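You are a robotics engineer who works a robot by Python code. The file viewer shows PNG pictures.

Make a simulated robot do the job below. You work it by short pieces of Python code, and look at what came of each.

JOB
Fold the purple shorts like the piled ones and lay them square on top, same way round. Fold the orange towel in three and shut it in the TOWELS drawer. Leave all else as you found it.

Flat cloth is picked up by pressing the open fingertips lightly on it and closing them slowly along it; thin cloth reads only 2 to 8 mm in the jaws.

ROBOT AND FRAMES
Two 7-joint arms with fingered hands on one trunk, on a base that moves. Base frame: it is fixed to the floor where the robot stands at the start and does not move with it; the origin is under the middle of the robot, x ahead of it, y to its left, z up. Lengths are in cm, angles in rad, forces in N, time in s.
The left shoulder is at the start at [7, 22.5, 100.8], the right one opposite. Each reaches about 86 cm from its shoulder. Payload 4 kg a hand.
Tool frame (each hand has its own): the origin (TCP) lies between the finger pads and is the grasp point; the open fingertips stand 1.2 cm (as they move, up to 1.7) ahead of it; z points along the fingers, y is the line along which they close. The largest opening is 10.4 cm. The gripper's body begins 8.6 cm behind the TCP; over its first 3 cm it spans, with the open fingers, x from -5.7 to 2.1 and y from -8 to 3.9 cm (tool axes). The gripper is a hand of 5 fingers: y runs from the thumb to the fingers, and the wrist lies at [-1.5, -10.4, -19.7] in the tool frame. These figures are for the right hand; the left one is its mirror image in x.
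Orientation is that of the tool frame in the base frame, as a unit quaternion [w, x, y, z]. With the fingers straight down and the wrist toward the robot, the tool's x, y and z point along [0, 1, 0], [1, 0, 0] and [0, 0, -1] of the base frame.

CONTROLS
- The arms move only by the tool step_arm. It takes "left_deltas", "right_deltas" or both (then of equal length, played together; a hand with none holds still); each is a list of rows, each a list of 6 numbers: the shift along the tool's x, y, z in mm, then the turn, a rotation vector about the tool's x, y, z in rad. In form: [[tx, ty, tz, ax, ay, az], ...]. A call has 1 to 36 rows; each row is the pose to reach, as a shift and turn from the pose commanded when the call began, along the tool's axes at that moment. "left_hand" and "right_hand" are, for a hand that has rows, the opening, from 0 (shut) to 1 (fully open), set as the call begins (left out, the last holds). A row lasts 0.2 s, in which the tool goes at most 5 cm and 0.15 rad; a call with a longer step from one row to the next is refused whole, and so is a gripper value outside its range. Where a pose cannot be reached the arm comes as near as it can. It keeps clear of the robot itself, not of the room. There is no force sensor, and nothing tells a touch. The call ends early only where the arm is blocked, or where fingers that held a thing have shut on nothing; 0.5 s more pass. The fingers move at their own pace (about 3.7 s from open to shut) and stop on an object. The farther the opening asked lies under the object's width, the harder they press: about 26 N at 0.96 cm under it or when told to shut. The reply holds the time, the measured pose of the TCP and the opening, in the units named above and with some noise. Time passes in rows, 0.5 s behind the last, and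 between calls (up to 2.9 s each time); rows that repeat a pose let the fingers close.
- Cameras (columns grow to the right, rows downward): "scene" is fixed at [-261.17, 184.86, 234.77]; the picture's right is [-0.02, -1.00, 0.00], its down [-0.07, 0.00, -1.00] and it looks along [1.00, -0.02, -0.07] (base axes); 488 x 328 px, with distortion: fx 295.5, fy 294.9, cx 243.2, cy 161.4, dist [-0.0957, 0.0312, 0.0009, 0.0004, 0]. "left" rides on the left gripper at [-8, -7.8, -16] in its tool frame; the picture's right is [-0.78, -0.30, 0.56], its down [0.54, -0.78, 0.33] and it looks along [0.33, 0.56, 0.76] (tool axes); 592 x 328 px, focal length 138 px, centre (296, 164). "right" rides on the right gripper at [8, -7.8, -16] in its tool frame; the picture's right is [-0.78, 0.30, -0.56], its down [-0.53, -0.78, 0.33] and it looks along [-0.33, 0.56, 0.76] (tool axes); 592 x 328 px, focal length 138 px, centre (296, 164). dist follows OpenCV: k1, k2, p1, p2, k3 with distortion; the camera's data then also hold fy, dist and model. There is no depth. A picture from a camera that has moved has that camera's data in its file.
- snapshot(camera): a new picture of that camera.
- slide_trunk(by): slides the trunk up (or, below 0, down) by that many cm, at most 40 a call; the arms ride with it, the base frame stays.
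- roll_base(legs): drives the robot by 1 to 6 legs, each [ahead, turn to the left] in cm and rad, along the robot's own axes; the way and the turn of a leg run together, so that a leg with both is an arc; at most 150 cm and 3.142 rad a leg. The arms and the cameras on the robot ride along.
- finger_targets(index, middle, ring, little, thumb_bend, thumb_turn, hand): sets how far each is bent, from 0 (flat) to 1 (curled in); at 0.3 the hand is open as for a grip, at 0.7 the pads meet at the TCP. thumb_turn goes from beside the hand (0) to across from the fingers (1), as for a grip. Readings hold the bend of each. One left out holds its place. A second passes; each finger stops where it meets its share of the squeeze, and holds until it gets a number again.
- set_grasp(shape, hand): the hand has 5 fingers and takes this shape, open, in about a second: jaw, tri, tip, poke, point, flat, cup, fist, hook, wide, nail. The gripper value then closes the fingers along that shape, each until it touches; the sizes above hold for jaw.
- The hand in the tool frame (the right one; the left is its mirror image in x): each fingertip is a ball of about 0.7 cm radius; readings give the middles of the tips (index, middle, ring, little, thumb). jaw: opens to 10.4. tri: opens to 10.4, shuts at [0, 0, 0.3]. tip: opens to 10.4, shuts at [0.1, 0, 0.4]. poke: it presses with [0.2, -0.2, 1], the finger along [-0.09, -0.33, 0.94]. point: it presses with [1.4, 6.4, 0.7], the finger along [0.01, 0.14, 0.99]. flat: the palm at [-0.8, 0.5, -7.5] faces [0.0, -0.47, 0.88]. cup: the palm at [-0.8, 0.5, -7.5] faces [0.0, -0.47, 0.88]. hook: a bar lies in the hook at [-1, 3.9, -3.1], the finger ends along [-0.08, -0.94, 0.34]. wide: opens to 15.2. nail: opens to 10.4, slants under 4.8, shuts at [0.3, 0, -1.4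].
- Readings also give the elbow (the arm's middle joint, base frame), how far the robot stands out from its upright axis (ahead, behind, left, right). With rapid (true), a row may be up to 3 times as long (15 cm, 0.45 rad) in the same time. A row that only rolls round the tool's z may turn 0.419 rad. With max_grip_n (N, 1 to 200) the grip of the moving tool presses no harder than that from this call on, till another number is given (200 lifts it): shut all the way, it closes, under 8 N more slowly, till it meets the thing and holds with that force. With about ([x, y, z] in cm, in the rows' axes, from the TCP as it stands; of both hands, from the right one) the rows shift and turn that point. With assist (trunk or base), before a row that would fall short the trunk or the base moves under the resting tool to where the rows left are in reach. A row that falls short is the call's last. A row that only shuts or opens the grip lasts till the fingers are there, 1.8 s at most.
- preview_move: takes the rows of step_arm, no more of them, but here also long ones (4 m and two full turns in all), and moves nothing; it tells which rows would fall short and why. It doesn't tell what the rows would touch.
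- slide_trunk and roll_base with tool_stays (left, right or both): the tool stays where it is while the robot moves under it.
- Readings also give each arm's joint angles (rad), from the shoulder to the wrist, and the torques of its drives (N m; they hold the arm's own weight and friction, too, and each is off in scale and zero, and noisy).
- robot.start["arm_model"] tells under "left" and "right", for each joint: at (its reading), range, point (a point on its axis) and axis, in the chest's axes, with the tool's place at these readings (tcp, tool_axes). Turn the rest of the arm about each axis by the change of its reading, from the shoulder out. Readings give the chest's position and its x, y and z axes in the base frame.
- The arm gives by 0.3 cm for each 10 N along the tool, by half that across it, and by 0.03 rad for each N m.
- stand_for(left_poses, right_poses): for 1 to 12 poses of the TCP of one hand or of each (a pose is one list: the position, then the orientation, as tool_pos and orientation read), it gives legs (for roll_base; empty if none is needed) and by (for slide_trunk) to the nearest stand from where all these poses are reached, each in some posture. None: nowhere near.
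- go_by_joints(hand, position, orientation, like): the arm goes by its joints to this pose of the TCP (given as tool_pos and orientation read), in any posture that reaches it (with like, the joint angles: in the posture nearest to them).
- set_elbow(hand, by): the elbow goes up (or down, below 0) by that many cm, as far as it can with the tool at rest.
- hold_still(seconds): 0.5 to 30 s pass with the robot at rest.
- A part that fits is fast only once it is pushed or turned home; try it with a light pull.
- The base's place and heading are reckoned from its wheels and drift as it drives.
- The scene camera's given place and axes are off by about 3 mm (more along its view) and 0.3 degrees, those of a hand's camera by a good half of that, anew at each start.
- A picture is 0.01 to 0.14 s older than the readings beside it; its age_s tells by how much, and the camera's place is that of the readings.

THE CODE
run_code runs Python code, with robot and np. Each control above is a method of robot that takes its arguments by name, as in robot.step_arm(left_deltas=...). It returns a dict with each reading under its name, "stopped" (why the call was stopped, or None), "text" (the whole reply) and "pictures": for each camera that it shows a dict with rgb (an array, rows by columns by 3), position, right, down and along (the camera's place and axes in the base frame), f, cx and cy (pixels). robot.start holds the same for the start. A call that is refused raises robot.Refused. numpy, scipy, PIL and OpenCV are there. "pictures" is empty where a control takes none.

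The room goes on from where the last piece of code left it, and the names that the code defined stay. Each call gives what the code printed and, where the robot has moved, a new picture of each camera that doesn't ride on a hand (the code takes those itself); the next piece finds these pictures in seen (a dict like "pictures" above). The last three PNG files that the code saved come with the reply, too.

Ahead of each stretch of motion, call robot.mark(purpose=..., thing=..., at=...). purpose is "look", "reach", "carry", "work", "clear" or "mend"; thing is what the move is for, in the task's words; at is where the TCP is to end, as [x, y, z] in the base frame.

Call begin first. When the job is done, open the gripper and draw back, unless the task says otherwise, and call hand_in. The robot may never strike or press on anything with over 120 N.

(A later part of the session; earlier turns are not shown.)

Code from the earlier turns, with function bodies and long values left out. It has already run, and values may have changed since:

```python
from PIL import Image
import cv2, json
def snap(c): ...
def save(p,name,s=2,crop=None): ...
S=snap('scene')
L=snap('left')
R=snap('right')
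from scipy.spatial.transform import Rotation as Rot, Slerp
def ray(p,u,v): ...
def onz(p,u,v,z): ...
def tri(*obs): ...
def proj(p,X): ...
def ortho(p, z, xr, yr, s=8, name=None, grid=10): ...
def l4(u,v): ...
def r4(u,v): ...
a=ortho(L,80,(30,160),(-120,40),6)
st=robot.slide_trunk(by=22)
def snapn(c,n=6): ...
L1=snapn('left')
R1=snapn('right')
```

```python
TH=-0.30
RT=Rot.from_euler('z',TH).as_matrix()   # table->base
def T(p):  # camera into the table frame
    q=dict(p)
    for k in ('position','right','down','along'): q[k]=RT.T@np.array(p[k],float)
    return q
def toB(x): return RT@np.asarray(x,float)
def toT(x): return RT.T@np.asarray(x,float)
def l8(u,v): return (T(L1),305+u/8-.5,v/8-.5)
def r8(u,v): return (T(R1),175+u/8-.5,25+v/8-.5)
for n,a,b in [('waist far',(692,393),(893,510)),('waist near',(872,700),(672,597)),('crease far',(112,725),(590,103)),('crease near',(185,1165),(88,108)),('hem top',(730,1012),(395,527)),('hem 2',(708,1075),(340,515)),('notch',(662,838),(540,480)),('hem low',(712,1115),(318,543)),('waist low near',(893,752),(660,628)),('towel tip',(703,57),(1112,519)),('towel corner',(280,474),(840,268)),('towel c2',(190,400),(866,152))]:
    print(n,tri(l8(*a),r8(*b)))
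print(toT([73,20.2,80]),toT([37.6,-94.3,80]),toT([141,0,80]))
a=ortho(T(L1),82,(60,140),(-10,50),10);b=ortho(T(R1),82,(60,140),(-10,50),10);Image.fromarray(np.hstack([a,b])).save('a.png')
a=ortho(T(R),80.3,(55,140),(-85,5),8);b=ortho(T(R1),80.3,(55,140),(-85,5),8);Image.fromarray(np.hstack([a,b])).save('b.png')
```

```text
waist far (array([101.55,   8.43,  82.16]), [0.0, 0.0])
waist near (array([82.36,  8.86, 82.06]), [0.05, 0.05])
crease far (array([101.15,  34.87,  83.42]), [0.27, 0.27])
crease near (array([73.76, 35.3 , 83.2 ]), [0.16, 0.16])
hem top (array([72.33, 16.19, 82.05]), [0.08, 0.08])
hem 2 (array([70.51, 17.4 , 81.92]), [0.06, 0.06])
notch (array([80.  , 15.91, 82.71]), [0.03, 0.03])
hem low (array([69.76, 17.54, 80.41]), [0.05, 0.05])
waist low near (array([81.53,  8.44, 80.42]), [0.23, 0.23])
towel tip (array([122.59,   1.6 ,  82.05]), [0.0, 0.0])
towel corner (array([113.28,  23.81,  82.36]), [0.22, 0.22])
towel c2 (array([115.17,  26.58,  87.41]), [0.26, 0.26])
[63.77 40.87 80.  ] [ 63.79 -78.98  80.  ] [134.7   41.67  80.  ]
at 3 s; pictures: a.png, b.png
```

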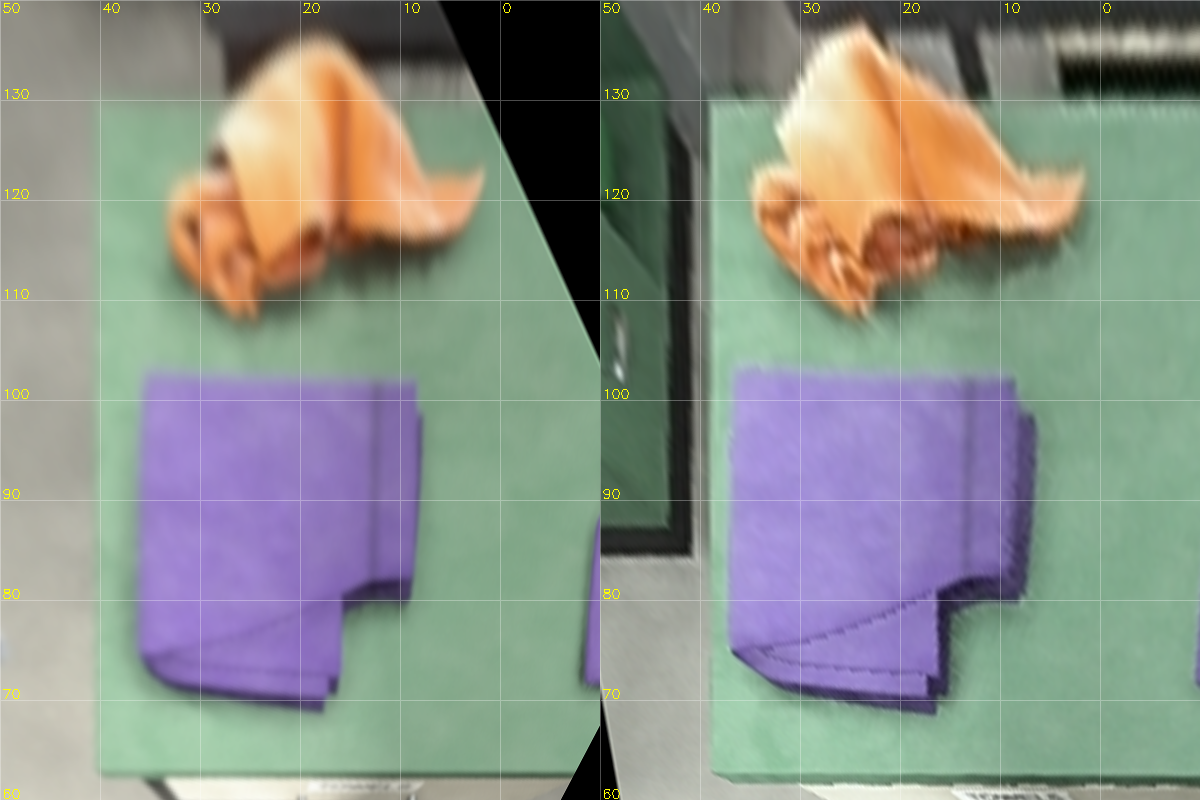

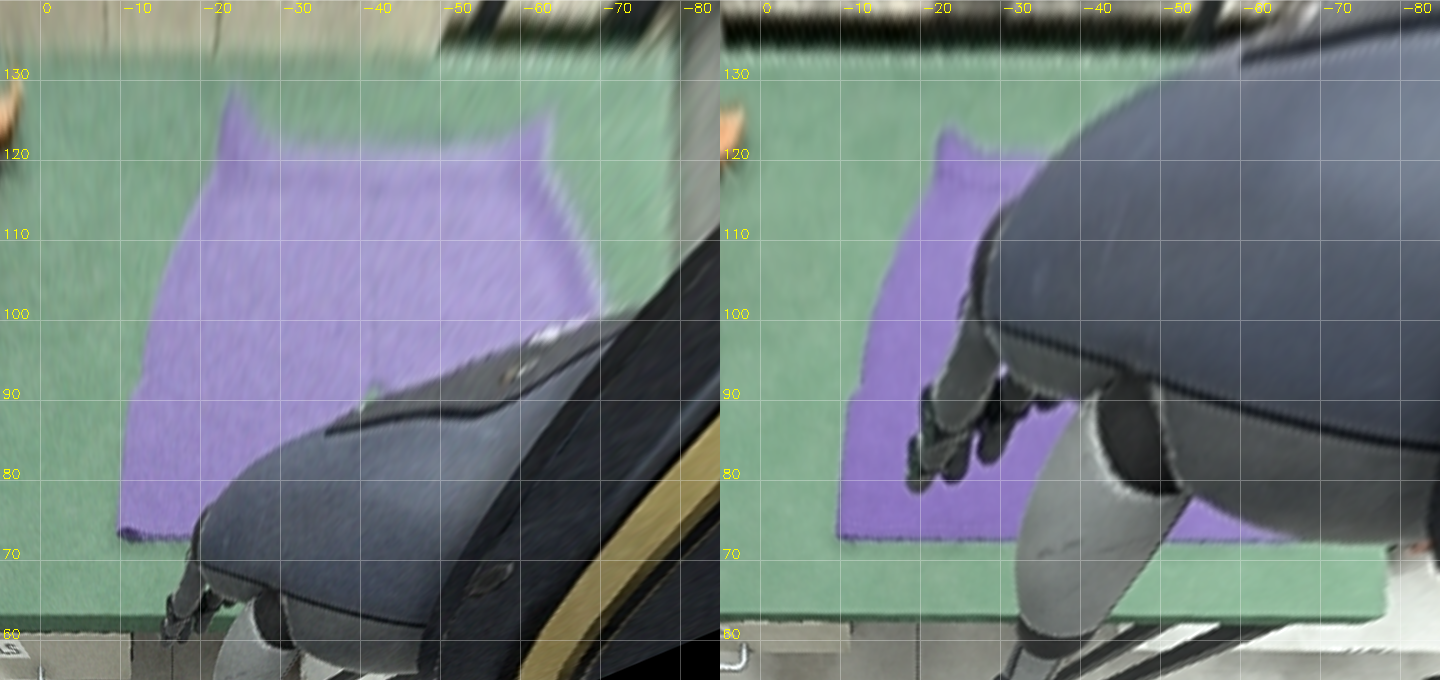

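```python
S1=snapn('scene')
im=cv2.resize(S1['rgb'][208:328,338:488],None,fx=8,fy=8,interpolation=cv2.INTER_LANCZOS4)
def mk(X,t):
    u,v,_=proj(S1,X);c=(int((u-338+.5)*8),int((v-208+.5)*8));cv2.circle(im,c,3,(255,0,0),-1);cv2.putText(im,t,c,0,0.4,(255,255,0),1)
for z in (122.8,110,100,90,80,70,60): mk([0,0,z],str(z))
for x in (-20,-10,10,20): mk([x,0,100],'x%d'%x)
mk([7,22.5,122.8],'sh');mk([7,-22.5,122.8],'sh')
Image.fromarray(im).save('s.png')
for a,b in [((336,520),(338,500)),]:
    pass
print('base rim',[onz(R1,u/2,v/2,z) for (u,v) in [(338,520),(300,455),(200,436),(290,600)] for z in (20,)])
print('base rim L',[onz(L1,u/2,v/2,20) for (u,v) in [(845,610),(870,560),(930,541),(1050,575)]])
AM=robot.start['arm_model']
def fk(h,q,full=False):
    m=AM[h];Rm=np.eye(3);t=np.zeros(3);pts=[];axs=[]
    for i in range(7):
        a=Rm@np.array(m['axis'][i]);a/=np.linalg.norm(a);p=Rm@np.array(m['point'][i])+t
        pts.append(p);axs.append(a)
        Q=Rot.from_rotvec(a*(q[i]-m['at'][i])).as_matrix()
        Rm=Q@Rm;t=Q@(t-p)+p
    P=Rm@np.array(m['tcp'])+t;O=Rm@np.array(m['tool_axes']).T
    return (P,O,np.array(pts),np.array(axs)) if full else (P,O)
def ik(h,P,O,q0,it=60,margin=0.05):
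    rg=np.array(AM[h]['range']);q=np.array(q0,float);lo=rg[:,0]+margin;hi=rg[:,1]-margin
    for k in range(it):
        p,o,pts,axs=fk(h,q,True)
        e=np.r_[(P-p)/30,Rot.from_matrix(O@o.T).as_rotvec()]
        if np.linalg.norm(e)<1e-3: break
        J=np.vstack([np.cross(axs,p-pts).T/30,axs.T])
        w=np.ones(7)
        for _ in range(2):
            Jw=J*w;dq=w*(Jw.T@np.linalg.solve(Jw@Jw.T+2e-3*np.eye(6),e))
            bad=((q<=lo+1e-6)&(dq<0))|((q>=hi-1e-6)&(dq>0))
            if not bad.any(): break
            w[bad]=0
        dq*=min(1,0.3/max(1e-9,abs(dq).max()));q=np.clip(q+dq,lo,hi)
    return q,np.linalg.norm(e[:3])*30,np.linalg.norm(e[3:]),pts
def ori(yaw=0,pitch=0,roll=0):
    # yaw (deg): direction of tool y in the frame; pitch>0: fingers point toward +y(tool) side; roll about tool y
    O0=np.array([[0,1,0],[1,0,0],[0,0,-1.]]).T
    return Rot.from_euler('z',yaw,degrees=True).as_matrix()@O0@Rot.from_euler('x',-pitch,degrees=True).as_matrix()@Rot.from_euler('y',roll,degrees=True).as_matrix()
print(ori(0,20),ori(0,0,20))
def quat(O): x,y,z,w=Rot.from_matrix(O).as_quat();return [w,x,y,z]
def pose(P,O): return list(map(float,np.r_[toB(P),quat(RT@O)]))
lp=[pose([117,-60,81],ori(-50)),pose([117,-42,98],ori(-50)),pose([117,-23,82],ori(-50))]
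rp=[pose([77,-72,81],ori(70)),pose([77,-42,105],ori(70)),pose([77,-11,82],ori(70))]
print(robot.stand_for(left_poses=lp,right_poses=rp))
```

```text
base rim [array([ 17.16, -22.21,  20.  ]), array([26.98, -6.16, 20.  ]), array([24.53, 11.7 , 20.  ]), array([  2.27, -23.47,  20.  ])]
base rim L [array([20.68, 19.08, 20.  ]), array([27.76,  8.44, 20.  ]), array([28.55, -3.96, 20.  ]), array([ 20.44, -16.22,  20.  ])]
[[ 0.    0.94  0.34]
 [ 1.    0.    0.  ]
 [ 0.    0.34 -0.94]] [[ 0.    1.    0.  ]
 [ 0.94  0.    0.34]
 [ 0.34  0.   -0.94]]
{'stopped': None, 'text': 'legs: None\nby: None', 'legs': None, 'by': None, 'pictures': {}}
at 3 s; pictures: scene, s.png
```

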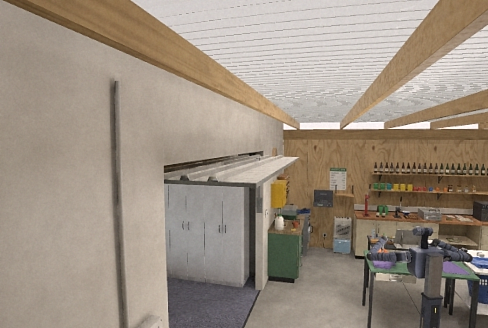

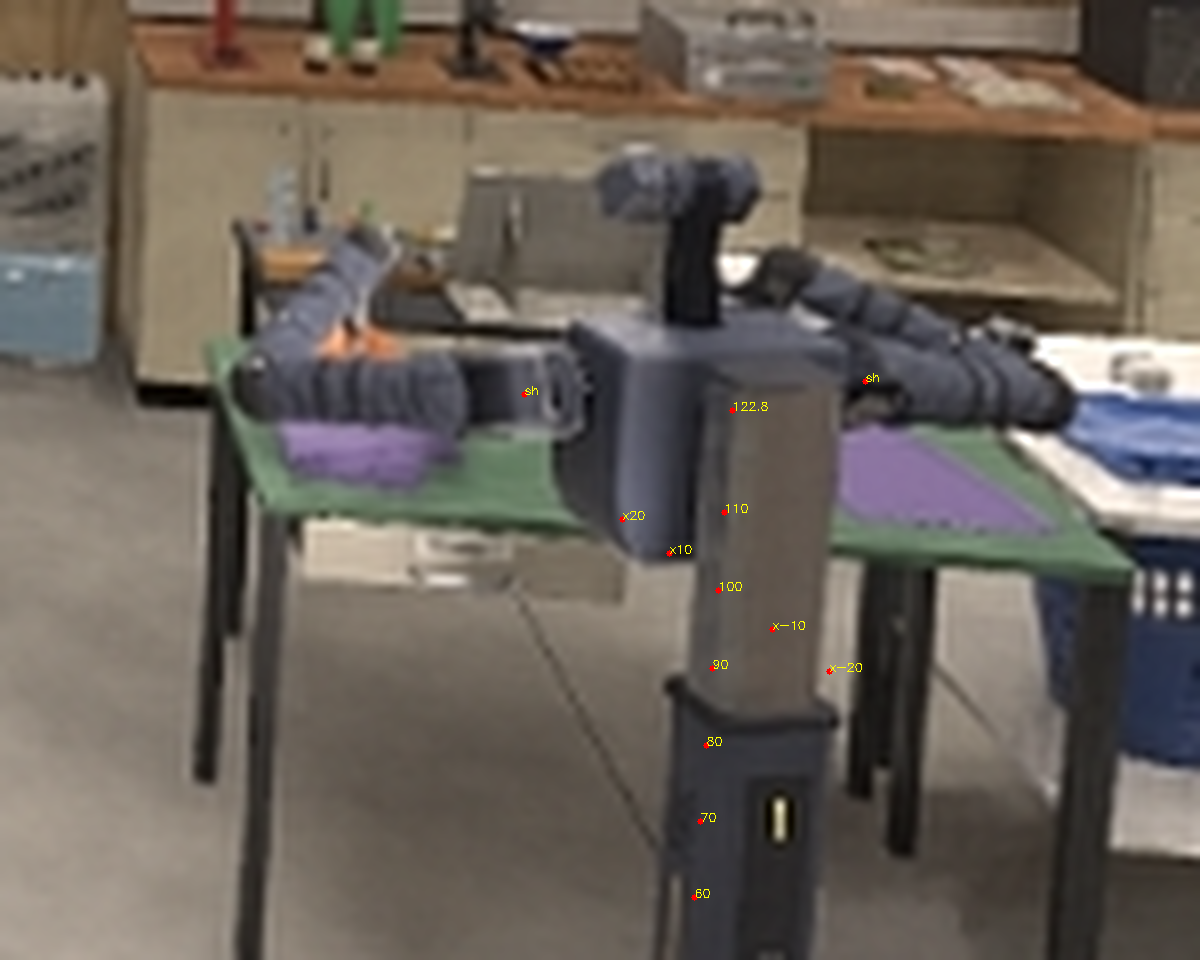

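```python
def Rz(a): return Rot.from_euler('z',a,degrees=True).as_matrix()
def boxd(p):
    lo=np.array([-14,-15,-20]);hi=np.array([16,15,9]);return np.linalg.norm(np.maximum(0,np.maximum(lo-p,p-hi)),axis=-1)
def chain(h,path,stand,q0):
    u,v,hd,zc=stand;Q=Rz(hd);out=[];q=q0
    for P,O in path:
        q,ep,eo,pts=ik(h,Q.T@(np.array(P,float)-[u,v,zc]),Q.T@O,q)
        Pc=Q.T@(np.array(P,float)-[u,v,zc])
        seg=np.vstack([np.linspace(pts[3],pts[5],6),np.linspace(pts[5],Pc,5)])
        up=np.linspace(pts[1],pts[3],5)[2:]
        out.append(dict(q=q,ep=ep,eo=eo,elb=pts[3][2]+zc,ch=min(boxd(seg).min(),boxd(up).min()+1),seg=np.vstack([up,seg]),reach=np.linalg.norm(pts[5]-pts[1])))
    return out
qL0=np.array(st['left_joint angles']);qR0=np.array(st['right_joint angles'])
import itertools,time
t0=time.time();res=[]
lpath=lambda y:[([116,-60,81],ori(y)),([116,-52,93],ori(y)),([116,-42,97],ori(y)),([116,-23,83],ori(y))]
rpath=lambda y:[([78,-72,81],ori(y)),([78,-58,98],ori(y)),([78,-42,103],ori(y)),([78,-11,83],ori(y))]
for u,v,hd,zc in itertools.product((46,50,54),(-46,-40,-34),(-25,-15,-5),(108,116)):
    a=chain('left',lpath(-70),(u,v,hd,zc),qL0);b=chain('right',rpath(80),(u,v,hd,zc),qR0)
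    e=max(max(o['ep']+10*o['eo'] for o in a),max(o['ep']+10*o['eo'] for o in b))
    d=min(np.linalg.norm(x['seg'][:,None]-y['seg'][None],axis=-1).min() for x,y in zip(a,b))
    res.append((round(e,1),(u,v,hd,zc),round(max(o['reach'] for o in a),1),round(max(o['reach'] for o in b),1),round(min(o['ch'] for o in a+b),1),round(d,1),round(min(o['elb'] for o in a+b))))
for r in sorted(res)[:25]: print(r)
print(time.time()-t0)
```

```text
(np.float64(9.2), (46, -46, -15, 116), np.float64(62.0), np.float64(50.0), np.float64(3.9), np.float64(18.4), 97)
(np.float64(9.4), (46, -40, -25, 116), np.float64(60.6), np.float64(48.1), np.float64(4.3), np.float64(20.7), 98)
(np.float64(9.5), (50, -40, -25, 116), np.float64(57.2), np.float64(46.6), np.float64(3.0), np.float64(21.9), 95)
(np.float64(9.8), (54, -40, -25, 116), np.float64(53.9), np.float64(45.3), np.float64(1.3), np.float64(23.5), 92)
(np.float64(10.0), (46, -40, -15, 116), np.float64(64.1), np.float64(49.9), np.float64(4.6), np.float64(17.7), 99)
(np.float64(11.5), (54, -46, -25, 116), np.float64(51.1), np.float64(46.0), np.float64(0.0), np.float64(24.8), 90)
(np.float64(11.7), (54, -40, -25, 108), np.float64(52.2), np.float64(43.1), np.float64(1.9), np.float64(20.5), 81)
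(np.float64(11.8), (54, -40, -15, 108), np.float64(56.2), np.float64(44.7), np.float64(5.4), np.float64(16.0), 92)
(np.float64(12.1), (46, -40, -15, 108), np.float64(63.1), np.float64(50.0), np.float64(5.7), np.float64(15.1), 90)
(np.float64(12.2), (46, -34, -25, 116), np.float64(63.5), np.float64(47.9), np.float64(5.3), np.float64(19.9), 101)
(np.float64(12.2), (50, -40, -25, 108), np.float64(55.6), np.float64(45.1), np.float64(6.7), np.float64(18.4), 90)
(np.float64(12.4), (50, -46, -25, 116), np.float64(54.6), np.float64(47.0), np.float64(2.0), np.float64(22.9), 92)
(np.float64(12.6), (54, -46, -5, 108), np.float64(57.4), np.float64(48.0), np.float64(6.9), np.float64(14.4), 97)
(np.float64(12.7), (50, -46, -15, 116), np.float64(58.5), np.float64(49.9), np.float64(1.9), np.float64(20.8), 90)
(np.float64(12.7), (50, -34, -25, 116), np.float64(60.3), np.float64(46.4), np.float64(4.2), np.float64(20.9), 98)
(np.float64(13.0), (46, -40, -5, 108), np.float64(64.1), np.float64(49.5), np.float64(6.8), np.float64(6.8), 94)
(np.float64(13.7), (50, -46, -15, 108), np.float64(56.9), np.float64(48.4), np.float64(5.7), np.float64(15.8), 92)
(np.float64(14.0), (46, -46, -25, 116), np.float64(58.2), np.float64(49.6), np.float64(4.0), np.float64(22.3), 97)
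(np.float64(14.4), (46, -40, -25, 108), np.float64(59.1), np.float64(48.2), np.float64(7.0), np.float64(17.6), 91)
(np.float64(14.5), (46, -34, -25, 108), np.float64(62.1), np.float64(47.6), np.float64(4.8), np.float64(17.3), 92)
(np.float64(14.9), (50, -34, -25, 108), np.float64(58.8), np.float64(45.5), np.float64(5.5), np.float64(17.8), 94)
(np.float64(15.0), (54, -34, -25, 108), np.float64(55.5), np.float64(42.8), np.float64(4.5), np.float64(19.5), 96)
(np.float64(15.7), (54, -34, -15, 108), np.float64(59.6), np.float64(42.3), np.float64(4.7), np.float64(16.3), 94)
(np.float64(16.1), (46, -46, -25, 108), np.float64(56.6), np.float64(48.3), np.float64(5.5), np.float64(18.1), 94)
(np.float64(18.5), (46, -46, -15, 108), np.float64(60.5), np.float64(51.7), np.float64(6.2), np.float64(15.0), 94)
3.4755945205688477
at 3 s; pictures: none, as the robot has not moved
```

```python
stand=(50,-40,-15,112)
for h,p,q0 in (('left',lpath(-70),qL0),('right',rpath(80),qR0)):
    for o in chain(h,p,stand,q0): print(h,o['q'],round(o['ep'],1),round(o['eo'],2),round(o['elb']),round(o['ch'],1))
rng=np.random.default_rng(0)
def allik(h,P,O,stand,n=25):
    u,v,hd,zc=stand;Q=Rz(hd);rg=np.array(AM[h]['range']);sol=[]
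    for k in range(n):
        q0=rg[:,0]+rng.random(7)*(rg[:,1]-rg[:,0])
        q,ep,eo,pts=ik(h,Q.T@(np.array(P,float)-[u,v,zc]),Q.T@O,q0,it=80)
        if ep<.2 and eo<.01: sol.append((q,pts[3]+[0,0,zc]))
    return sol
for h,P,O in (('left',[116,-60,81],ori(-70)),('right',[78,-72,81],ori(80)),('right',[78,-11,83],ori(80))):
    print(h,P)
    for q,e in sorted(allik(h,P,O,stand),key=lambda s:-s[1][2])[:8]: print('  ',q,e)
```

```text
left [ 1.19  0.1  -1.1   0.82  1.24 -1.   -0.4 ] 0.0 0.0 101 11.5
left [ 1.3   0.35 -1.03  1.17  1.32 -1.24 -0.28] 0.0 0.0 105 14.9
left [ 1.3   0.59 -0.95  1.33  1.43 -1.35 -0.34] 0.0 0.0 106 17.7
left [ 0.93  0.95 -0.85  1.34  1.63 -1.17 -0.79] 0.0 0.0 101 21.5
right [-0.81  2.52 -0.03  2.12 -2.79 -0.47 -2.43] 0.0 0.0 129 18.2
right [-0.34  2.52  0.23  2.45 -2.81 -0.46 -1.91] 2.4 0.29 137 15.7
right [-0.45  2.52  0.77  2.46 -2.81 -0.34 -1.32] 5.6 0.54 135 11.6
right [-1.1   2.52  1.19  2.46 -1.99  0.39 -2.49] 34.3 0.39 124 8.8
left [116, -60, 81]
   [ 1.71 -0.03 -2.51  0.83 -0.22  0.5   2.34] [ 39.85  20.45 114.87]
   [ 1.69 -0.   -2.44  0.82  2.81 -0.51 -0.74] [ 39.92  21.06 114.35]
   [ 1.45  0.13 -1.76  0.82  1.86 -0.73 -0.4 ] [ 39.66  24.98 107.7 ]
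   [ 1.29  0.13 -1.35  0.82  1.46 -0.9  -0.37] [ 38.76  24.91 103.23]
   [ 1.   -0.12 -0.39  0.82 -2.51  1.25  2.54] [35.42 17.92 95.79]
   [ 0.97 -0.23 -0.12  0.82  0.39 -1.31 -0.72] [34.5  14.77 95.4 ]
right [78, -72, 81]
   [-0.81  2.52 -0.03  2.12 -2.79 -0.47 -2.43] [ 27.67 -41.87 129.03]
   [-0.81  2.52 -0.03  2.12 -2.79 -0.47 -2.43] [ 27.67 -41.88 129.03]
   [-0.81  2.51 -0.02  2.12  0.34  0.47  0.72] [ 27.58 -42.03 128.95]
   [ 1.99 -0.33  2.46  2.12  1.5   1.39 -0.08] [ 36.45 -12.85 123.5 ]
   [ 1.99 -0.34  2.46  2.12  1.5   1.39 -0.08] [ 36.46 -12.72 123.37]
   [ 1.98 -0.35  2.44  2.12  1.51  1.41 -0.09] [ 36.46 -12.34 123.02]
   [-1.    1.99  0.47  2.12 -0.89  0.64  1.8 ] [ 19.81 -52.33 118.21]
   [-1.1   1.92  0.62  2.12 -0.99  0.71  1.87] [ 18.75 -53.11 116.15]
right [78, -11, 83]
at 3 s; pictures: none, as the robot has not moved
```

```python
qN=np.array([0.7,0.8,-0.6,1.9,1.0,-1.4,0.4])
print(ori(-80,0,-20),ori(80,0,20))
t0=time.time();res=[]
def lpath(y0,y1,r): return [([115,-61,81],ori(y0,0,r)),([115,-53,92],ori(y0,0,r)),([115,-42,96],ori((y0+y1)/2,0,r)),([115,-23,83],ori(y1,0,r))]
def rpath(y0,y1): return [([78,-72,81],ori(y0)),([78,-58,97],ori(y0)),([78,-42,102],ori((y0+y1)/2)),([78,-25,97],ori(y1)),([78,-11,83],ori(y1))]
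for u,v,hd,zc in itertools.product((44,47,50,53),(-44,-40,-36,-32),(-10,-5,0,5,10),(108,116)):
    a=chain('left',lpath(-80,-80,-20),(u,v,hd,zc),qN);b=chain('right',rpath(85,85),(u,v,hd,zc),qN)
    e=max(max(o['ep']+10*o['eo'] for o in a),max(o['ep']+10*o['eo'] for o in b))
    d=min(np.linalg.norm(x['seg'][:,None]-y['seg'][None],axis=-1).min() for x,y in zip(a,[b[0],b[1],b[2],b[4]]))
    res.append([round(float(x),1) for x in (e,u,v,hd,zc,max(o['reach'] for o in a),max(o['reach'] for o in b),min(o['ch'] for o in a+b),d,min(o['elb'] for o in a+b))])
for r in sorted(res)[:30]: print(r)
```

```text
[[ 0.93  0.17 -0.34]
 [ 0.16 -0.98 -0.06]
 [-0.34  0.   -0.94]] [[-0.93  0.17 -0.34]
 [ 0.16  0.98  0.06]
 [ 0.34  0.   -0.94]]
[4.6, 53.0, -40.0, -10.0, 116.0, 64.1, 48.2, 1.9, 14.0, 91.6]
[4.7, 53.0, -36.0, -10.0, 116.0, 64.1, 46.0, 4.3, 13.3, 96.4]
[5.3, 50.0, -40.0, -10.0, 108.0, 64.1, 47.7, 7.2, 9.9, 97.0]
[5.5, 50.0, -36.0, -10.0, 108.0, 64.1, 46.0, 6.3, 8.2, 96.8]
[5.6, 50.0, -40.0, -10.0, 116.0, 64.1, 50.0, 5.1, 13.2, 100.6]
[6.2, 47.0, -40.0, -10.0, 108.0, 64.1, 49.8, 7.1, 9.5, 96.9]
[6.9, 50.0, -44.0, -5.0, 108.0, 64.1, 49.7, 6.4, 8.4, 96.6]
[7.0, 50.0, -44.0, -5.0, 116.0, 64.1, 51.0, 6.2, 12.8, 100.2]
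[7.1, 50.0, -36.0, -10.0, 116.0, 64.1, 47.6, 4.4, 12.1, 96.5]
[7.2, 50.0, -40.0, -5.0, 116.0, 64.1, 49.5, 4.0, 10.5, 97.0]
[7.5, 47.0, -44.0, -5.0, 108.0, 64.1, 51.5, 6.3, 8.3, 96.7]
[7.5, 50.0, -44.0, 0.0, 116.0, 64.1, 51.1, 5.6, 9.9, 101.1]
[7.7, 53.0, -44.0, -5.0, 116.0, 64.1, 49.8, 2.0, 13.7, 92.3]
[7.8, 47.0, -44.0, -5.0, 116.0, 64.1, 52.8, 6.3, 12.6, 100.3]
[7.8, 47.0, -40.0, -10.0, 116.0, 64.1, 51.3, 6.2, 12.6, 101.0]
[7.9, 53.0, -40.0, -10.0, 108.0, 64.1, 46.1, 4.9, 11.0, 91.8]
[8.0, 47.0, -36.0, -10.0, 108.0, 64.1, 47.7, 6.2, 9.0, 96.3]
[8.1, 47.0, -40.0, -5.0, 108.0, 64.1, 49.5, 6.8, 6.6, 97.1]
[8.1, 53.0, -44.0, 10.0, 116.0, 64.1, 47.7, 6.5, 10.9, 100.7]
[8.6, 53.0, -44.0, -10.0, 108.0, 63.8, 47.2, 5.9, 11.1, 95.9]
[8.8, 44.0, -40.0, -10.0, 108.0, 64.1, 51.6, 6.1, 9.4, 95.5]
[8.9, 50.0, -32.0, -10.0, 116.0, 64.1, 44.4, 5.7, 15.3, 95.2]
[9.1, 44.0, -44.0, -5.0, 108.0, 63.6, 53.0, 6.3, 10.1, 96.8]
[9.6, 47.0, -44.0, -10.0, 116.0, 64.1, 52.7, 4.4, 14.0, 98.2]
[9.6, 47.0, -40.0, -5.0, 116.0, 64.1, 51.0, 4.2, 10.2, 97.4]
[9.8, 47.0, -36.0, -10.0, 116.0, 64.1, 49.2, 4.5, 11.6, 96.9]
[9.8, 47.0, -32.0, -10.0, 108.0, 64.1, 44.6, 7.2, 11.8, 95.1]
[9.9, 47.0, -44.0, 0.0, 116.0, 64.1, 52.4, 5.5, 9.4, 101.0]
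[9.9, 50.0, -44.0, -10.0, 108.0, 64.1, 49.4, 6.3, 11.0, 96.6]
[10.0, 44.0, -36.0, -10.0, 108.0, 64.1, 49.6, 6.2, 8.2, 95.9]
at 3 s; pictures: none, as the robot has not moved
```

```python
res=[]
for u,v,hd,zc in itertools.product((42,45,48,51),(-44,-40,-36,-32),(-10,-5,0,5,10),(108,116)):
    a=chain('left',lpath(-80,-80,20),(u,v,hd,zc),qN);b=chain('right',rpath(85,85),(u,v,hd,zc),qN)
    e=max(max(o['ep']+10*o['eo'] for o in a),max(o['ep']+10*o['eo'] for o in b))
    d=min(np.linalg.norm(x['seg'][:,None]-y['seg'][None],axis=-1).min() for x,y in zip(a,[b[0],b[1],b[2],b[4]]))
    res.append([round(float(x),1) for x in (e,u,v,hd,zc,max(o['reach'] for o in a),max(o['reach'] for o in b),min(o['ch'] for o in a+b),d,min(o['elb'] for o in a+b))])
for r in sorted(res)[:20]: print(r)
```

```text
[0.0, 45.0, -40.0, -5.0, 108.0, 64.0, 50.6, 6.4, 14.8, 97.1]
[0.0, 48.0, -40.0, -5.0, 116.0, 63.0, 50.5, 4.1, 16.1, 97.3]
[0.0, 48.0, -36.0, -10.0, 108.0, 61.8, 47.1, 6.3, 15.1, 94.2]
[0.0, 48.0, -36.0, -10.0, 116.0, 63.3, 48.7, 4.5, 18.4, 96.8]
[0.0, 51.0, -36.0, -10.0, 108.0, 59.4, 45.4, 6.4, 14.8, 94.1]
[0.0, 51.0, -36.0, -10.0, 116.0, 61.0, 47.0, 4.3, 18.3, 96.3]
[0.0, 51.0, -32.0, -10.0, 116.0, 63.5, 43.9, 5.6, 20.6, 95.0]
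[0.1, 45.0, -36.0, -10.0, 108.0, 64.1, 48.9, 6.2, 16.7, 96.0]
[0.2, 48.0, -40.0, -5.0, 108.0, 61.5, 48.9, 6.8, 13.2, 94.4]
[0.4, 48.0, -32.0, -10.0, 108.0, 63.8, 44.0, 7.0, 20.5, 95.3]
[0.7, 45.0, -44.0, 0.0, 108.0, 63.9, 51.9, 6.8, 15.0, 96.7]
[1.2, 48.0, -44.0, 0.0, 116.0, 63.0, 51.9, 5.6, 14.4, 100.6]
[1.3, 45.0, -40.0, -5.0, 116.0, 64.1, 52.1, 4.3, 19.2, 97.8]
[1.4, 45.0, -44.0, 0.0, 116.0, 64.0, 53.4, 5.6, 16.9, 101.2]
[1.4, 45.0, -36.0, -10.0, 116.0, 64.1, 50.4, 4.5, 20.5, 97.3]
[1.5, 48.0, -36.0, -5.0, 116.0, 63.7, 47.3, 5.3, 21.0, 96.0]
[1.5, 51.0, -40.0, -5.0, 116.0, 60.7, 49.1, 3.9, 16.5, 96.9]
[1.7, 48.0, -32.0, -10.0, 116.0, 63.9, 45.6, 5.8, 22.9, 95.5]
[2.2, 42.0, -40.0, -5.0, 108.0, 64.1, 52.4, 6.5, 16.4, 97.2]
[2.2, 45.0, -36.0, -5.0, 108.0, 63.8, 47.4, 7.0, 19.0, 95.4]
at 3 s; pictures: none, as the robot has not moved
```

```python
res=[]
def ev(a,b):
    e=max(max(o['ep']+10*o['eo'] for o in a),max(o['ep']+10*o['eo'] for o in b))
    d=min(np.linalg.norm(x['seg'][:,None]-y['seg'][None],axis=-1).min() for x,y in zip(a,b))
    rg=np.array(AM['left']['range']);jm=min(min((o['q']-rg[:,0]).min(),(rg[:,1]-o['q']).min()) for o in a+b)
    return [round(float(x),2) for x in (e,max(o['reach'] for o in a+b),min(o['reach'] for o in a+b),min(o['ch'] for o in a+b),d,min(o['elb'] for o in a+b),jm)]
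r_=12
LA=[([115,-61,81],ori(-75,0,r_)),([115,-53,92],ori(-75,0,r_)),([115,-38,96],ori(-75,0,r_))];LB=[LA[-1],([115,-30,91],ori(-75,0,r_)),([115,-23,83],ori(-75,0,r_))]
RA=[([78,-72,81],ori(80)),([78,-58,97],ori(80)),([78,-36,101],ori(80))];RB=[RA[-1],([78,-22,94],ori(80)),([78,-11,83],ori(80))]
for u,v,zc in itertools.product((42,45,48),(-44,-40,-36,-32),(112,122)):
    best=[]
    for hs,l,r in (((-30,-22,-15),LA,RA),((5,12,20),LB,RB)):
        c=[]
        for hd in hs:
            x=ev(chain('left',l,(u,v,hd,zc),qN),chain('right',r,(u,v,hd,zc),qN))
            c.append((min(x[6]*20,64-x[1],x[3]-6,x[4]-12)-x[0],hd,x))
        best.append(max(c))
    res.append((round(min(best[0][0],best[1][0]),1),u,v,zc,best[0][1:],best[1][1:]))
for r in sorted(res)[::-1][:12]: print(r)
```

```text
(1.1, 45, -36, 112, (-30, [0.03, 58.11, 39.34, 9.45, 22.99, 94.23, 0.31]), (5, [0.02, 61.85, 27.69, 7.65, 13.11, 92.67, 0.14]))
(1.0, 48, -36, 112, (-22, [0.03, 58.91, 33.23, 11.3, 24.2, 96.03, 0.33]), (5, [0.02, 58.96, 25.16, 7.46, 14.6, 92.57, 0.05]))
(1.0, 45, -32, 112, (-30, [0.01, 60.39, 39.75, 10.66, 25.27, 94.97, 0.3]), (5, [0.02, 62.99, 26.32, 8.56, 14.74, 91.8, 0.09]))
(0.7, 45, -36, 122, (-30, [0.03, 60.87, 39.41, 8.76, 27.22, 101.39, 0.36]), (5, [0.03, 62.82, 26.31, 6.71, 13.98, 96.97, 0.09]))
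(0.6, 45, -32, 122, (-30, [0.01, 63.06, 38.81, 10.19, 29.15, 102.1, 0.43]), (5, [0.23, 63.21, 25.15, 8.17, 15.64, 96.03, 0.05]))
(0.1, 48, -40, 112, (-15, [0.01, 59.51, 29.56, 10.61, 22.35, 98.29, 0.2]), (5, [0.02, 58.03, 27.18, 6.12, 12.56, 93.6, 0.12]))
(-0.2, 48, -32, 112, (-30, [0.02, 58.05, 36.91, 11.01, 25.97, 94.97, 0.31]), (5, [1.21, 60.16, 25.15, 9.03, 16.38, 92.09, 0.05]))
(-0.4, 48, -36, 122, (-30, [0.01, 58.58, 36.54, 8.92, 27.89, 101.48, 0.39]), (5, [1.23, 59.99, 25.15, 6.83, 16.18, 97.13, 0.05]))
(-0.6, 45, -40, 112, (-22, [0.01, 59.21, 35.3, 9.77, 21.37, 94.51, 0.34]), (5, [0.01, 60.98, 29.54, 6.3, 11.43, 93.73, 0.2]))
(-1.0, 45, -40, 122, (-22, [0.0, 61.91, 35.38, 8.94, 25.67, 101.79, 0.38]), (5, [0.02, 62.91, 28.25, 5.05, 12.04, 98.29, 0.16]))
(-1.1, 48, -40, 122, (-22, [0.01, 59.52, 32.46, 8.88, 26.06, 102.42, 0.31]), (5, [0.03, 60.08, 25.78, 4.9, 14.3, 97.7, 0.07]))
(-1.5, 48, -32, 122, (-30, [0.03, 60.81, 35.89, 10.47, 29.74, 102.17, 0.43]), (5, [2.53, 60.39, 25.15, 8.67, 17.83, 96.56, 0.05]))
at 3 s; pictures: none, as the robot has not moved
```

```python
def Omat(q): return Rot.from_quat([q[1],q[2],q[3],q[0]]).as_matrix()
def meas(h,s=None):
    s=s or st
    return toT(s[h+'_tool_pos']),RT.T@Omat(s[h+'_orientation'])
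def standT(s=None):
    s=s or st;x,y,hd=s['robot x, y, heading'];p=toT([x,y,0]);return (p[0],p[1],np.degrees(hd-TH),s['chest position'][2])
def show(s=None):
    s=s or st
    print('t',s['time_s'],'stopped',s['stopped'],'stand',np.round(standT(s),1))
    for h in ('left','right'):
        P,O=meas(h,s);print(h,P,'y',O[:,1],'z',O[:,2],'w',s[h+'_width'],'q',np.array(s[h+'_joint angles']),'elb',toT(s[h+'_elbow']).round())
cmd={}
def sync():
    for h in ('left','right'): cmd[h]=meas(h)
def legs_to(u,v,hd):
    u0,v0,h0,_=standT();d=np.hypot(u-u0,v-v0);c=np.degrees(np.arctan2(v-v0,u-u0))
    arc=np.radians(2*(hd-c));first=np.radians(c-(hd-c)-h0)
    return [[0,float(first)],[float(d*(arc/2)/np.sin(arc/2)) if abs(arc)>1e-3 else float(d),float(arc)]]
lg=legs_to(45,-36,-22);print(lg)
robot.mark(purpose="reach",thing="purple shorts",at=list(toB([107,-44,106])))
st=robot.roll_base(legs=lg);sync();show()
L2=T(snapn('left'));R2=T(snapn('right'))
save(L2,'l.png');save(R2,'r.png')
a=ortho(L2,80.3,(55,140),(-85,5),8);b=ortho(R2,80.3,(55,140),(-85,5),8);Image.fromarray(np.hstack([a,b])).save('b.png')
```

```text
[[0, -1.26379668278607], [58.44336607889979, 0.5818242473473175]]
t 10.4 stopped None stand [ 45.7 -36.9 -21.9 122.8]
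left [108.22 -44.63 106.57] y [ 0.93 -0.38  0.  ] z [ 0.  0. -1.] w 10.36 q [ 1.2   0.62 -0.95  1.77  0.8  -1.61  0.87] elb [ 92. -12. 114.]
right [ 73.57 -81.4  107.85] y [ 0.93 -0.38  0.  ] z [ 0.  0. -1.] w 10.36 q [ 0.54  1.32 -0.25  2.39 -2.    1.52 -2.3 ] elb [ 38. -92. 116.]
at 10 s; pictures: scene, l.png, r.png, b.png
```

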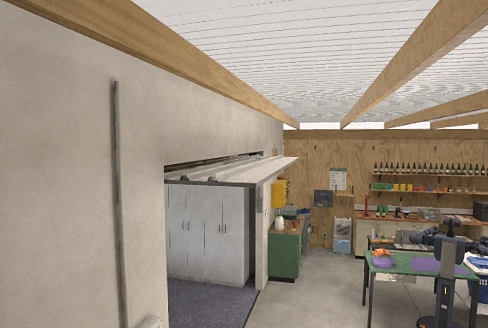

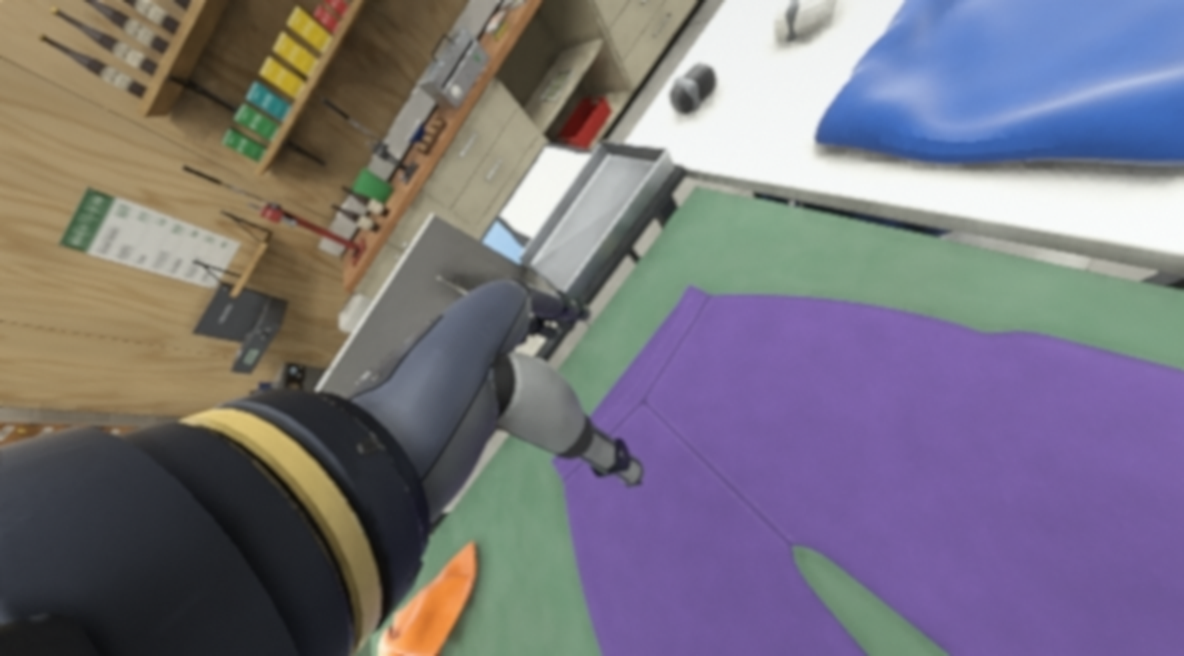

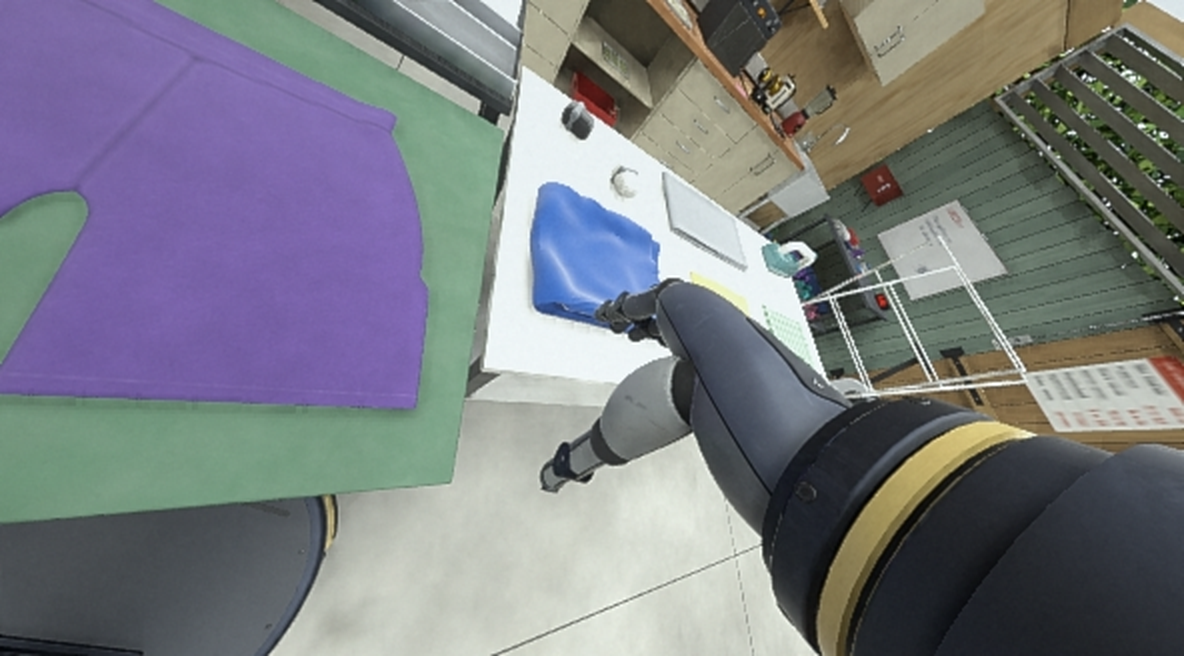

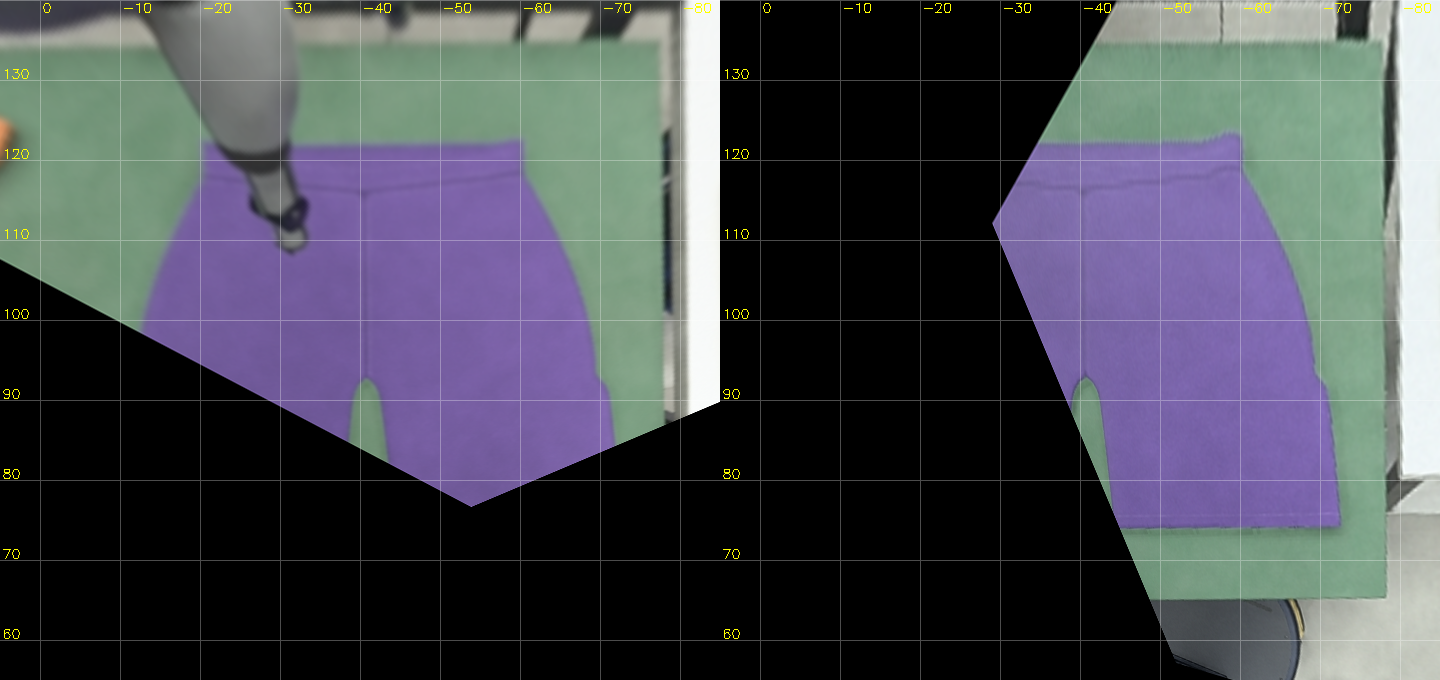

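```python
def crop(p,u,v,r=16,s=12):
    im=cv2.getRectSubPix(p['rgb'],(2*r+1,2*r+1),(float(u),float(v)))
    im=cv2.resize(im,None,fx=s,fy=s,interpolation=cv2.INTER_CUBIC);c=im.shape[0]//2
    cv2.circle(im,(c,c),2,(255,0,0),-1);return im
pairs=[('crotch',(396.3,272.7),(38.7,94.7)),('band',(322.3,200.7),(97.7,28.2)),('corner',(347.3,93.2),(250.7,65.2)),('waist',(345.7,143.2),(197.2,57.7)),('white',(339,83),(261.2,32.7))]
Image.fromarray(np.vstack([np.hstack([crop(L2,*a,12,10) for n,a,b in pairs]),np.hstack([crop(R2,*b,12,10) for n,a,b in pairs])])).save('a.png')
for n,a,b in pairs: print(n,tri((L2,*a),(R2,*b)))
print(onz(R2,225,241.5,80),onz(R2,242,186,80),onz(R2,242,186,84))
```

```text
crotch (array([ 92.88, -40.96,  80.67]), [0.11, 0.11])
band (array([115.23, -40.74,  81.13]), [0.06, 0.06])
corner (array([135.17, -77.43,  79.86]), [0.04, 0.04])
waist (array([121.48, -60.04,  81.34]), [0.23, 0.23])
white (array([132.71, -75.24,  92.1 ]), [2.94, 2.94])
[ 65.2  -78.25  80.  ] [ 80.   -80.59  80.  ] [ 79.03 -79.72  84.  ]
at 10 s; pictures: a.png
```

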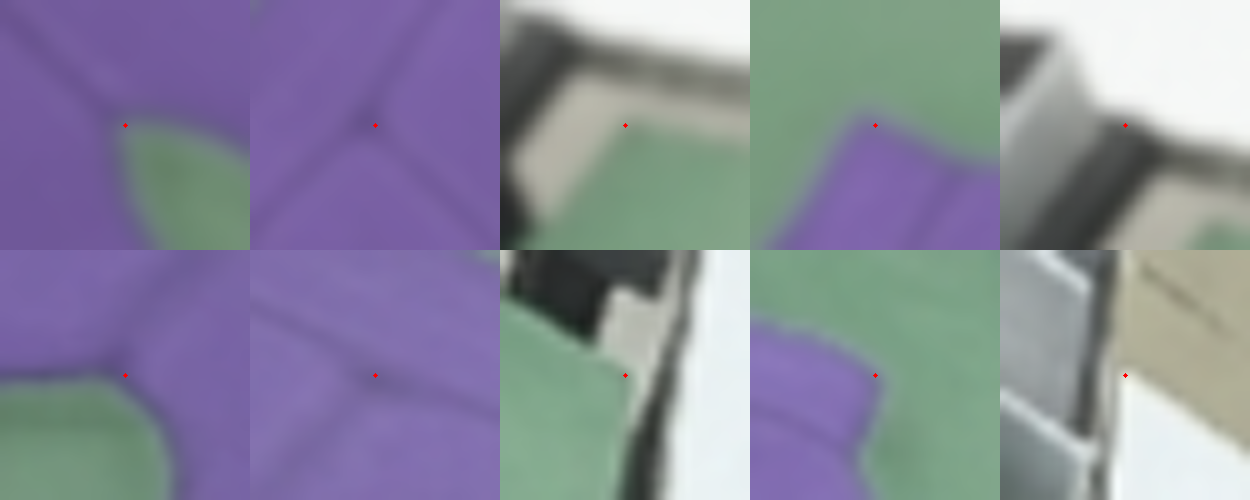

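```python
ZT=79.9
def arc(u,vc,r,t,h0=1.2,h1=2.8,k=0.92,p=1.4):
    a=np.pi*t;x=np.sign(np.cos(a))*abs(np.cos(a))**(2/p);h=abs(np.sin(a))**(2/p)
    return np.array([u,vc-r*x,ZT+h0+(h1-h0)*t+(k*r-1)*h])
def LP(t): return (arc(116,-40.7,17.4,t),ori(-82-10*t,10*t,15))
def RP(t): return (arc(80,-40.7,27.7,t),ori(88,0,6))
s0=standT()
for ts in (0.55,0.62,0.7):
  for zc in (110,115):
    A=np.linspace(0,ts,6);B=np.linspace(ts,1,4)
    print(ts,zc,RP(ts)[0],'A',ev(chain('left',[LP(t) for t in A],(s0[0],s0[1],-22,zc),qN),chain('right',[RP(t) for t in A],(s0[0],s0[1],-22,zc),qN)))
    for hd in (5,10,15):
        print('    B',hd,ev(chain('left',[LP(t) for t in B],(s0[0],s0[1],hd,zc),qN),chain('right',[RP(t) for t in B],(s0[0],s0[1],hd,zc),qN)))
o=chain('right',[([80,-71,100],ori(88,0,6))],s0,qN)[0];print(o['q'],o['ep'],o['elb']);qflip=o['q']
```

```text
0.55 110 [ 80.   -38.74 106.03] A [0.02, 59.12, 40.82, 11.08, 25.03, 92.8, 0.24]
    B 5 [0.03, 63.02, 33.78, 8.51, 13.19, 92.03, 0.24]
    B 10 [0.77, 64.11, 31.98, 7.5, 11.91, 91.49, 0.05]
    B 15 [7.93, 64.11, 30.24, 7.28, 11.65, 91.04, 0.07]
0.55 115 [ 80.   -38.74 106.03] A [0.02, 60.11, 39.85, 11.03, 25.76, 96.34, 0.3]
    B 5 [0.03, 63.98, 31.8, 8.08, 13.58, 94.26, 0.22]
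    B 10 [1.87, 64.13, 29.88, 7.37, 13.03, 93.73, 0.05]
    B 15 [7.97, 64.12, 28.02, 7.33, 12.56, 93.3, 0.06]
0.62 110 [ 80.   -34.06 104.16] A [0.02, 59.12, 40.6, 9.92, 21.64, 92.8, 0.24]
    B 5 [0.02, 63.03, 34.58, 8.31, 13.22, 91.54, 0.26]
    B 10 [3.12, 64.13, 32.71, 7.82, 11.83, 90.96, 0.09]
    B 15 [7.33, 64.12, 30.85, 7.17, 11.22, 90.46, 0.05]
0.62 115 [ 80.   -34.06 104.16] A [0.03, 60.11, 40.2, 9.77, 22.68, 96.34, 0.3]
    B 5 [0.02, 63.99, 32.94, 7.9, 13.59, 93.85, 0.22]
    B 10 [1.87, 64.11, 30.96, 7.98, 12.98, 93.31, 0.05]
    B 15 [5.1, 64.12, 29.0, 7.19, 12.3, 92.85, 0.05]
0.7 110 [ 80.   -27.73 100.31] A [0.03, 59.12, 40.54, 8.34, 17.63, 92.8, 0.19]
    B 5 [0.02, 63.01, 36.38, 8.1, 13.27, 91.06, 0.32]
    B 10 [0.77, 64.13, 34.43, 9.26, 11.6, 90.43, 0.05]
    B 15 [3.08, 64.05, 32.49, 8.11, 12.69, 89.87, 0.05]
0.7 115 [ 80.   -27.73 100.31] A [0.02, 60.11, 39.87, 8.03, 19.49, 96.34, 0.21]
    B 5 [0.03, 63.99, 35.36, 7.75, 13.6, 93.53, 0.22]
    B 10 [3.74, 64.11, 33.37, 9.0, 12.65, 92.93, 0.15]
    B 15 [3.99, 63.9, 31.35, 8.08, 13.65, 92.41, 0.05]
[ 0.89  0.74 -0.69  1.72  1.76 -1.79 -1.01] 0.003566464949033432 108.00914355382176
at 10 s; pictures: none, as the robot has not moved
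```

```python
P,O=np.array([80,-70.7,103.]),ori(88,0,6)
robot.mark(purpose="reach",thing="purple shorts",at=list(toB([80,-70.7,81.5])))
try:
    st=robot.go_by_joints(hand='right',position=list(map(float,toB(P))),orientation=list(map(float,quat(RT@O))),like=list(map(float,qflip)));sync();show()
    st=robot.slide_trunk(by=-11.5);sync();show()
except robot.Refused as e: print('refused',e)
```

```text
t 16.2 stopped None stand [ 45.7 -36.9 -21.9 122.8]
left [108.26 -44.6  106.53] y [ 0.93 -0.38  0.  ] z [ 0.  0. -1.] w 10.36 q [ 1.2   0.62 -0.95  1.77  0.8  -1.61  0.87] elb [ 92. -12. 114.]
right [ 80.05 -70.73 103.01] y [0.04 1.   0.  ] z [-0.1   0.   -0.99] w 10.36 q [ 1.    0.78 -0.77  1.73  1.85 -1.76 -0.97] elb [ 55. -89. 111.]
t 18.2 stopped None stand [ 45.7 -36.9 -21.9 111.3]
left [108.24 -44.61  95.17] y [ 0.93 -0.38  0.  ] z [ 0.  0. -1.] w 10.36 q [ 1.2   0.62 -0.95  1.77  0.8  -1.61  0.87] elb [ 92. -12. 102.]
right [ 79.96 -70.69  91.56] y [ 0.03  1.   -0.  ] z [-0.1   0.   -0.99] w 10.36 q [ 1.    0.78 -0.76  1.73  1.85 -1.77 -0.98] elb [ 55. -89.  99.]
at 18 s; pictures: scene
```

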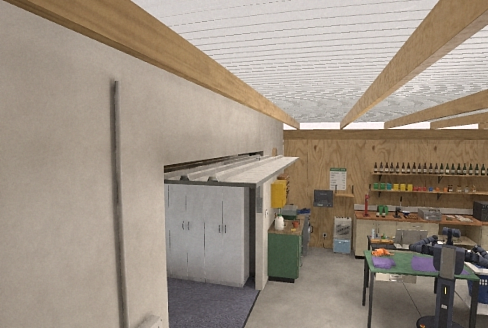

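```python
def rows_of(h,poses):
    P0,O0=cmd[h]
    return [[float(x) for x in np.r_[O0.T@(np.array(P,float)-P0)*10,Rot.from_matrix(O0.T@O).as_rotvec()]] for P,O in poses]
def play(left=None,right=None,lh=None,rh=None,preview=False,quiet=False,**kw):
    global st
    a={}
    if left is not None: a['left_deltas']=rows_of('left',left)
    if right is not None: a['right_deltas']=rows_of('right',right)
    if preview:
        r=robot.preview_move(**a);print(r['text']);return r
    if lh is not None: a['left_hand']=lh
    if rh is not None: a['right_hand']=rh
    st=robot.step_arm(**a,**kw)
    for h,p in (('left',left),('right',right)):
        if p is not None: cmd[h]=(np.array(p[-1][0],float),p[-1][1])
    if st['stopped']: print('STOPPED',st['stopped']);sync()
    if not quiet: show()
    return st
from scipy.interpolate import PchipInterpolator
def path(h,wps,n,ease=True,start=None):
    pts=[start or cmd[h]]+[(np.array(P,float),O) for P,O in wps]
    d=[0]
    for a,b in zip(pts[:-1],pts[1:]): d.append(d[-1]+max(1e-3,np.linalg.norm(b[0]-a[0]),25*Rot.from_matrix(a[1].T@b[1]).magnitude()))
    d=np.array(d)/d[-1];f=PchipInterpolator(d,np.array([p[0] for p in pts]));sl=Slerp(d,Rot.from_matrix([p[1] for p in pts]))
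    t=np.arange(1,n+1)/n
    if ease: t=0.4*t+0.6*(0.5-0.5*np.cos(np.pi*t))
    t=np.clip(t,0,1)
    return [(f(x),sl(x).as_matrix()) for x in t]
def tips(h,s=None):
    s=s or st;P,O=meas(h,s);return P+np.array(s[h+'_fingertips'])@O.T
gl=(np.array([116,-60.6,84.5]),ori(-82,0,15));gr=(np.array([80,-70.9,84.5]),ori(88,0,6))
l=path('left',[([113,-56,91],ori(-65,0,10)),gl],12);r=path('right',[gr],12)
pv=play(l,r,preview=True)
```

```text
every row is in reach
left fingertips at the last pose, as now bent (base frame): [[91.5, -97.8, 83.9], [93.1, -98.2, 84.3], [94.6, -98.5, 85.1], [95.6, -98.4, 87.3], [93.9, -86.4, 84.2]]
right fingertips at the last pose, as now bent (base frame): [[56.8, -85.7, 84.2], [58.4, -86.2, 83.9], [60.1, -86.7, 84.1], [61.6, -87.5, 85.9], [53.5, -96.9, 84.2]]
at 18 s; pictures: scene
```

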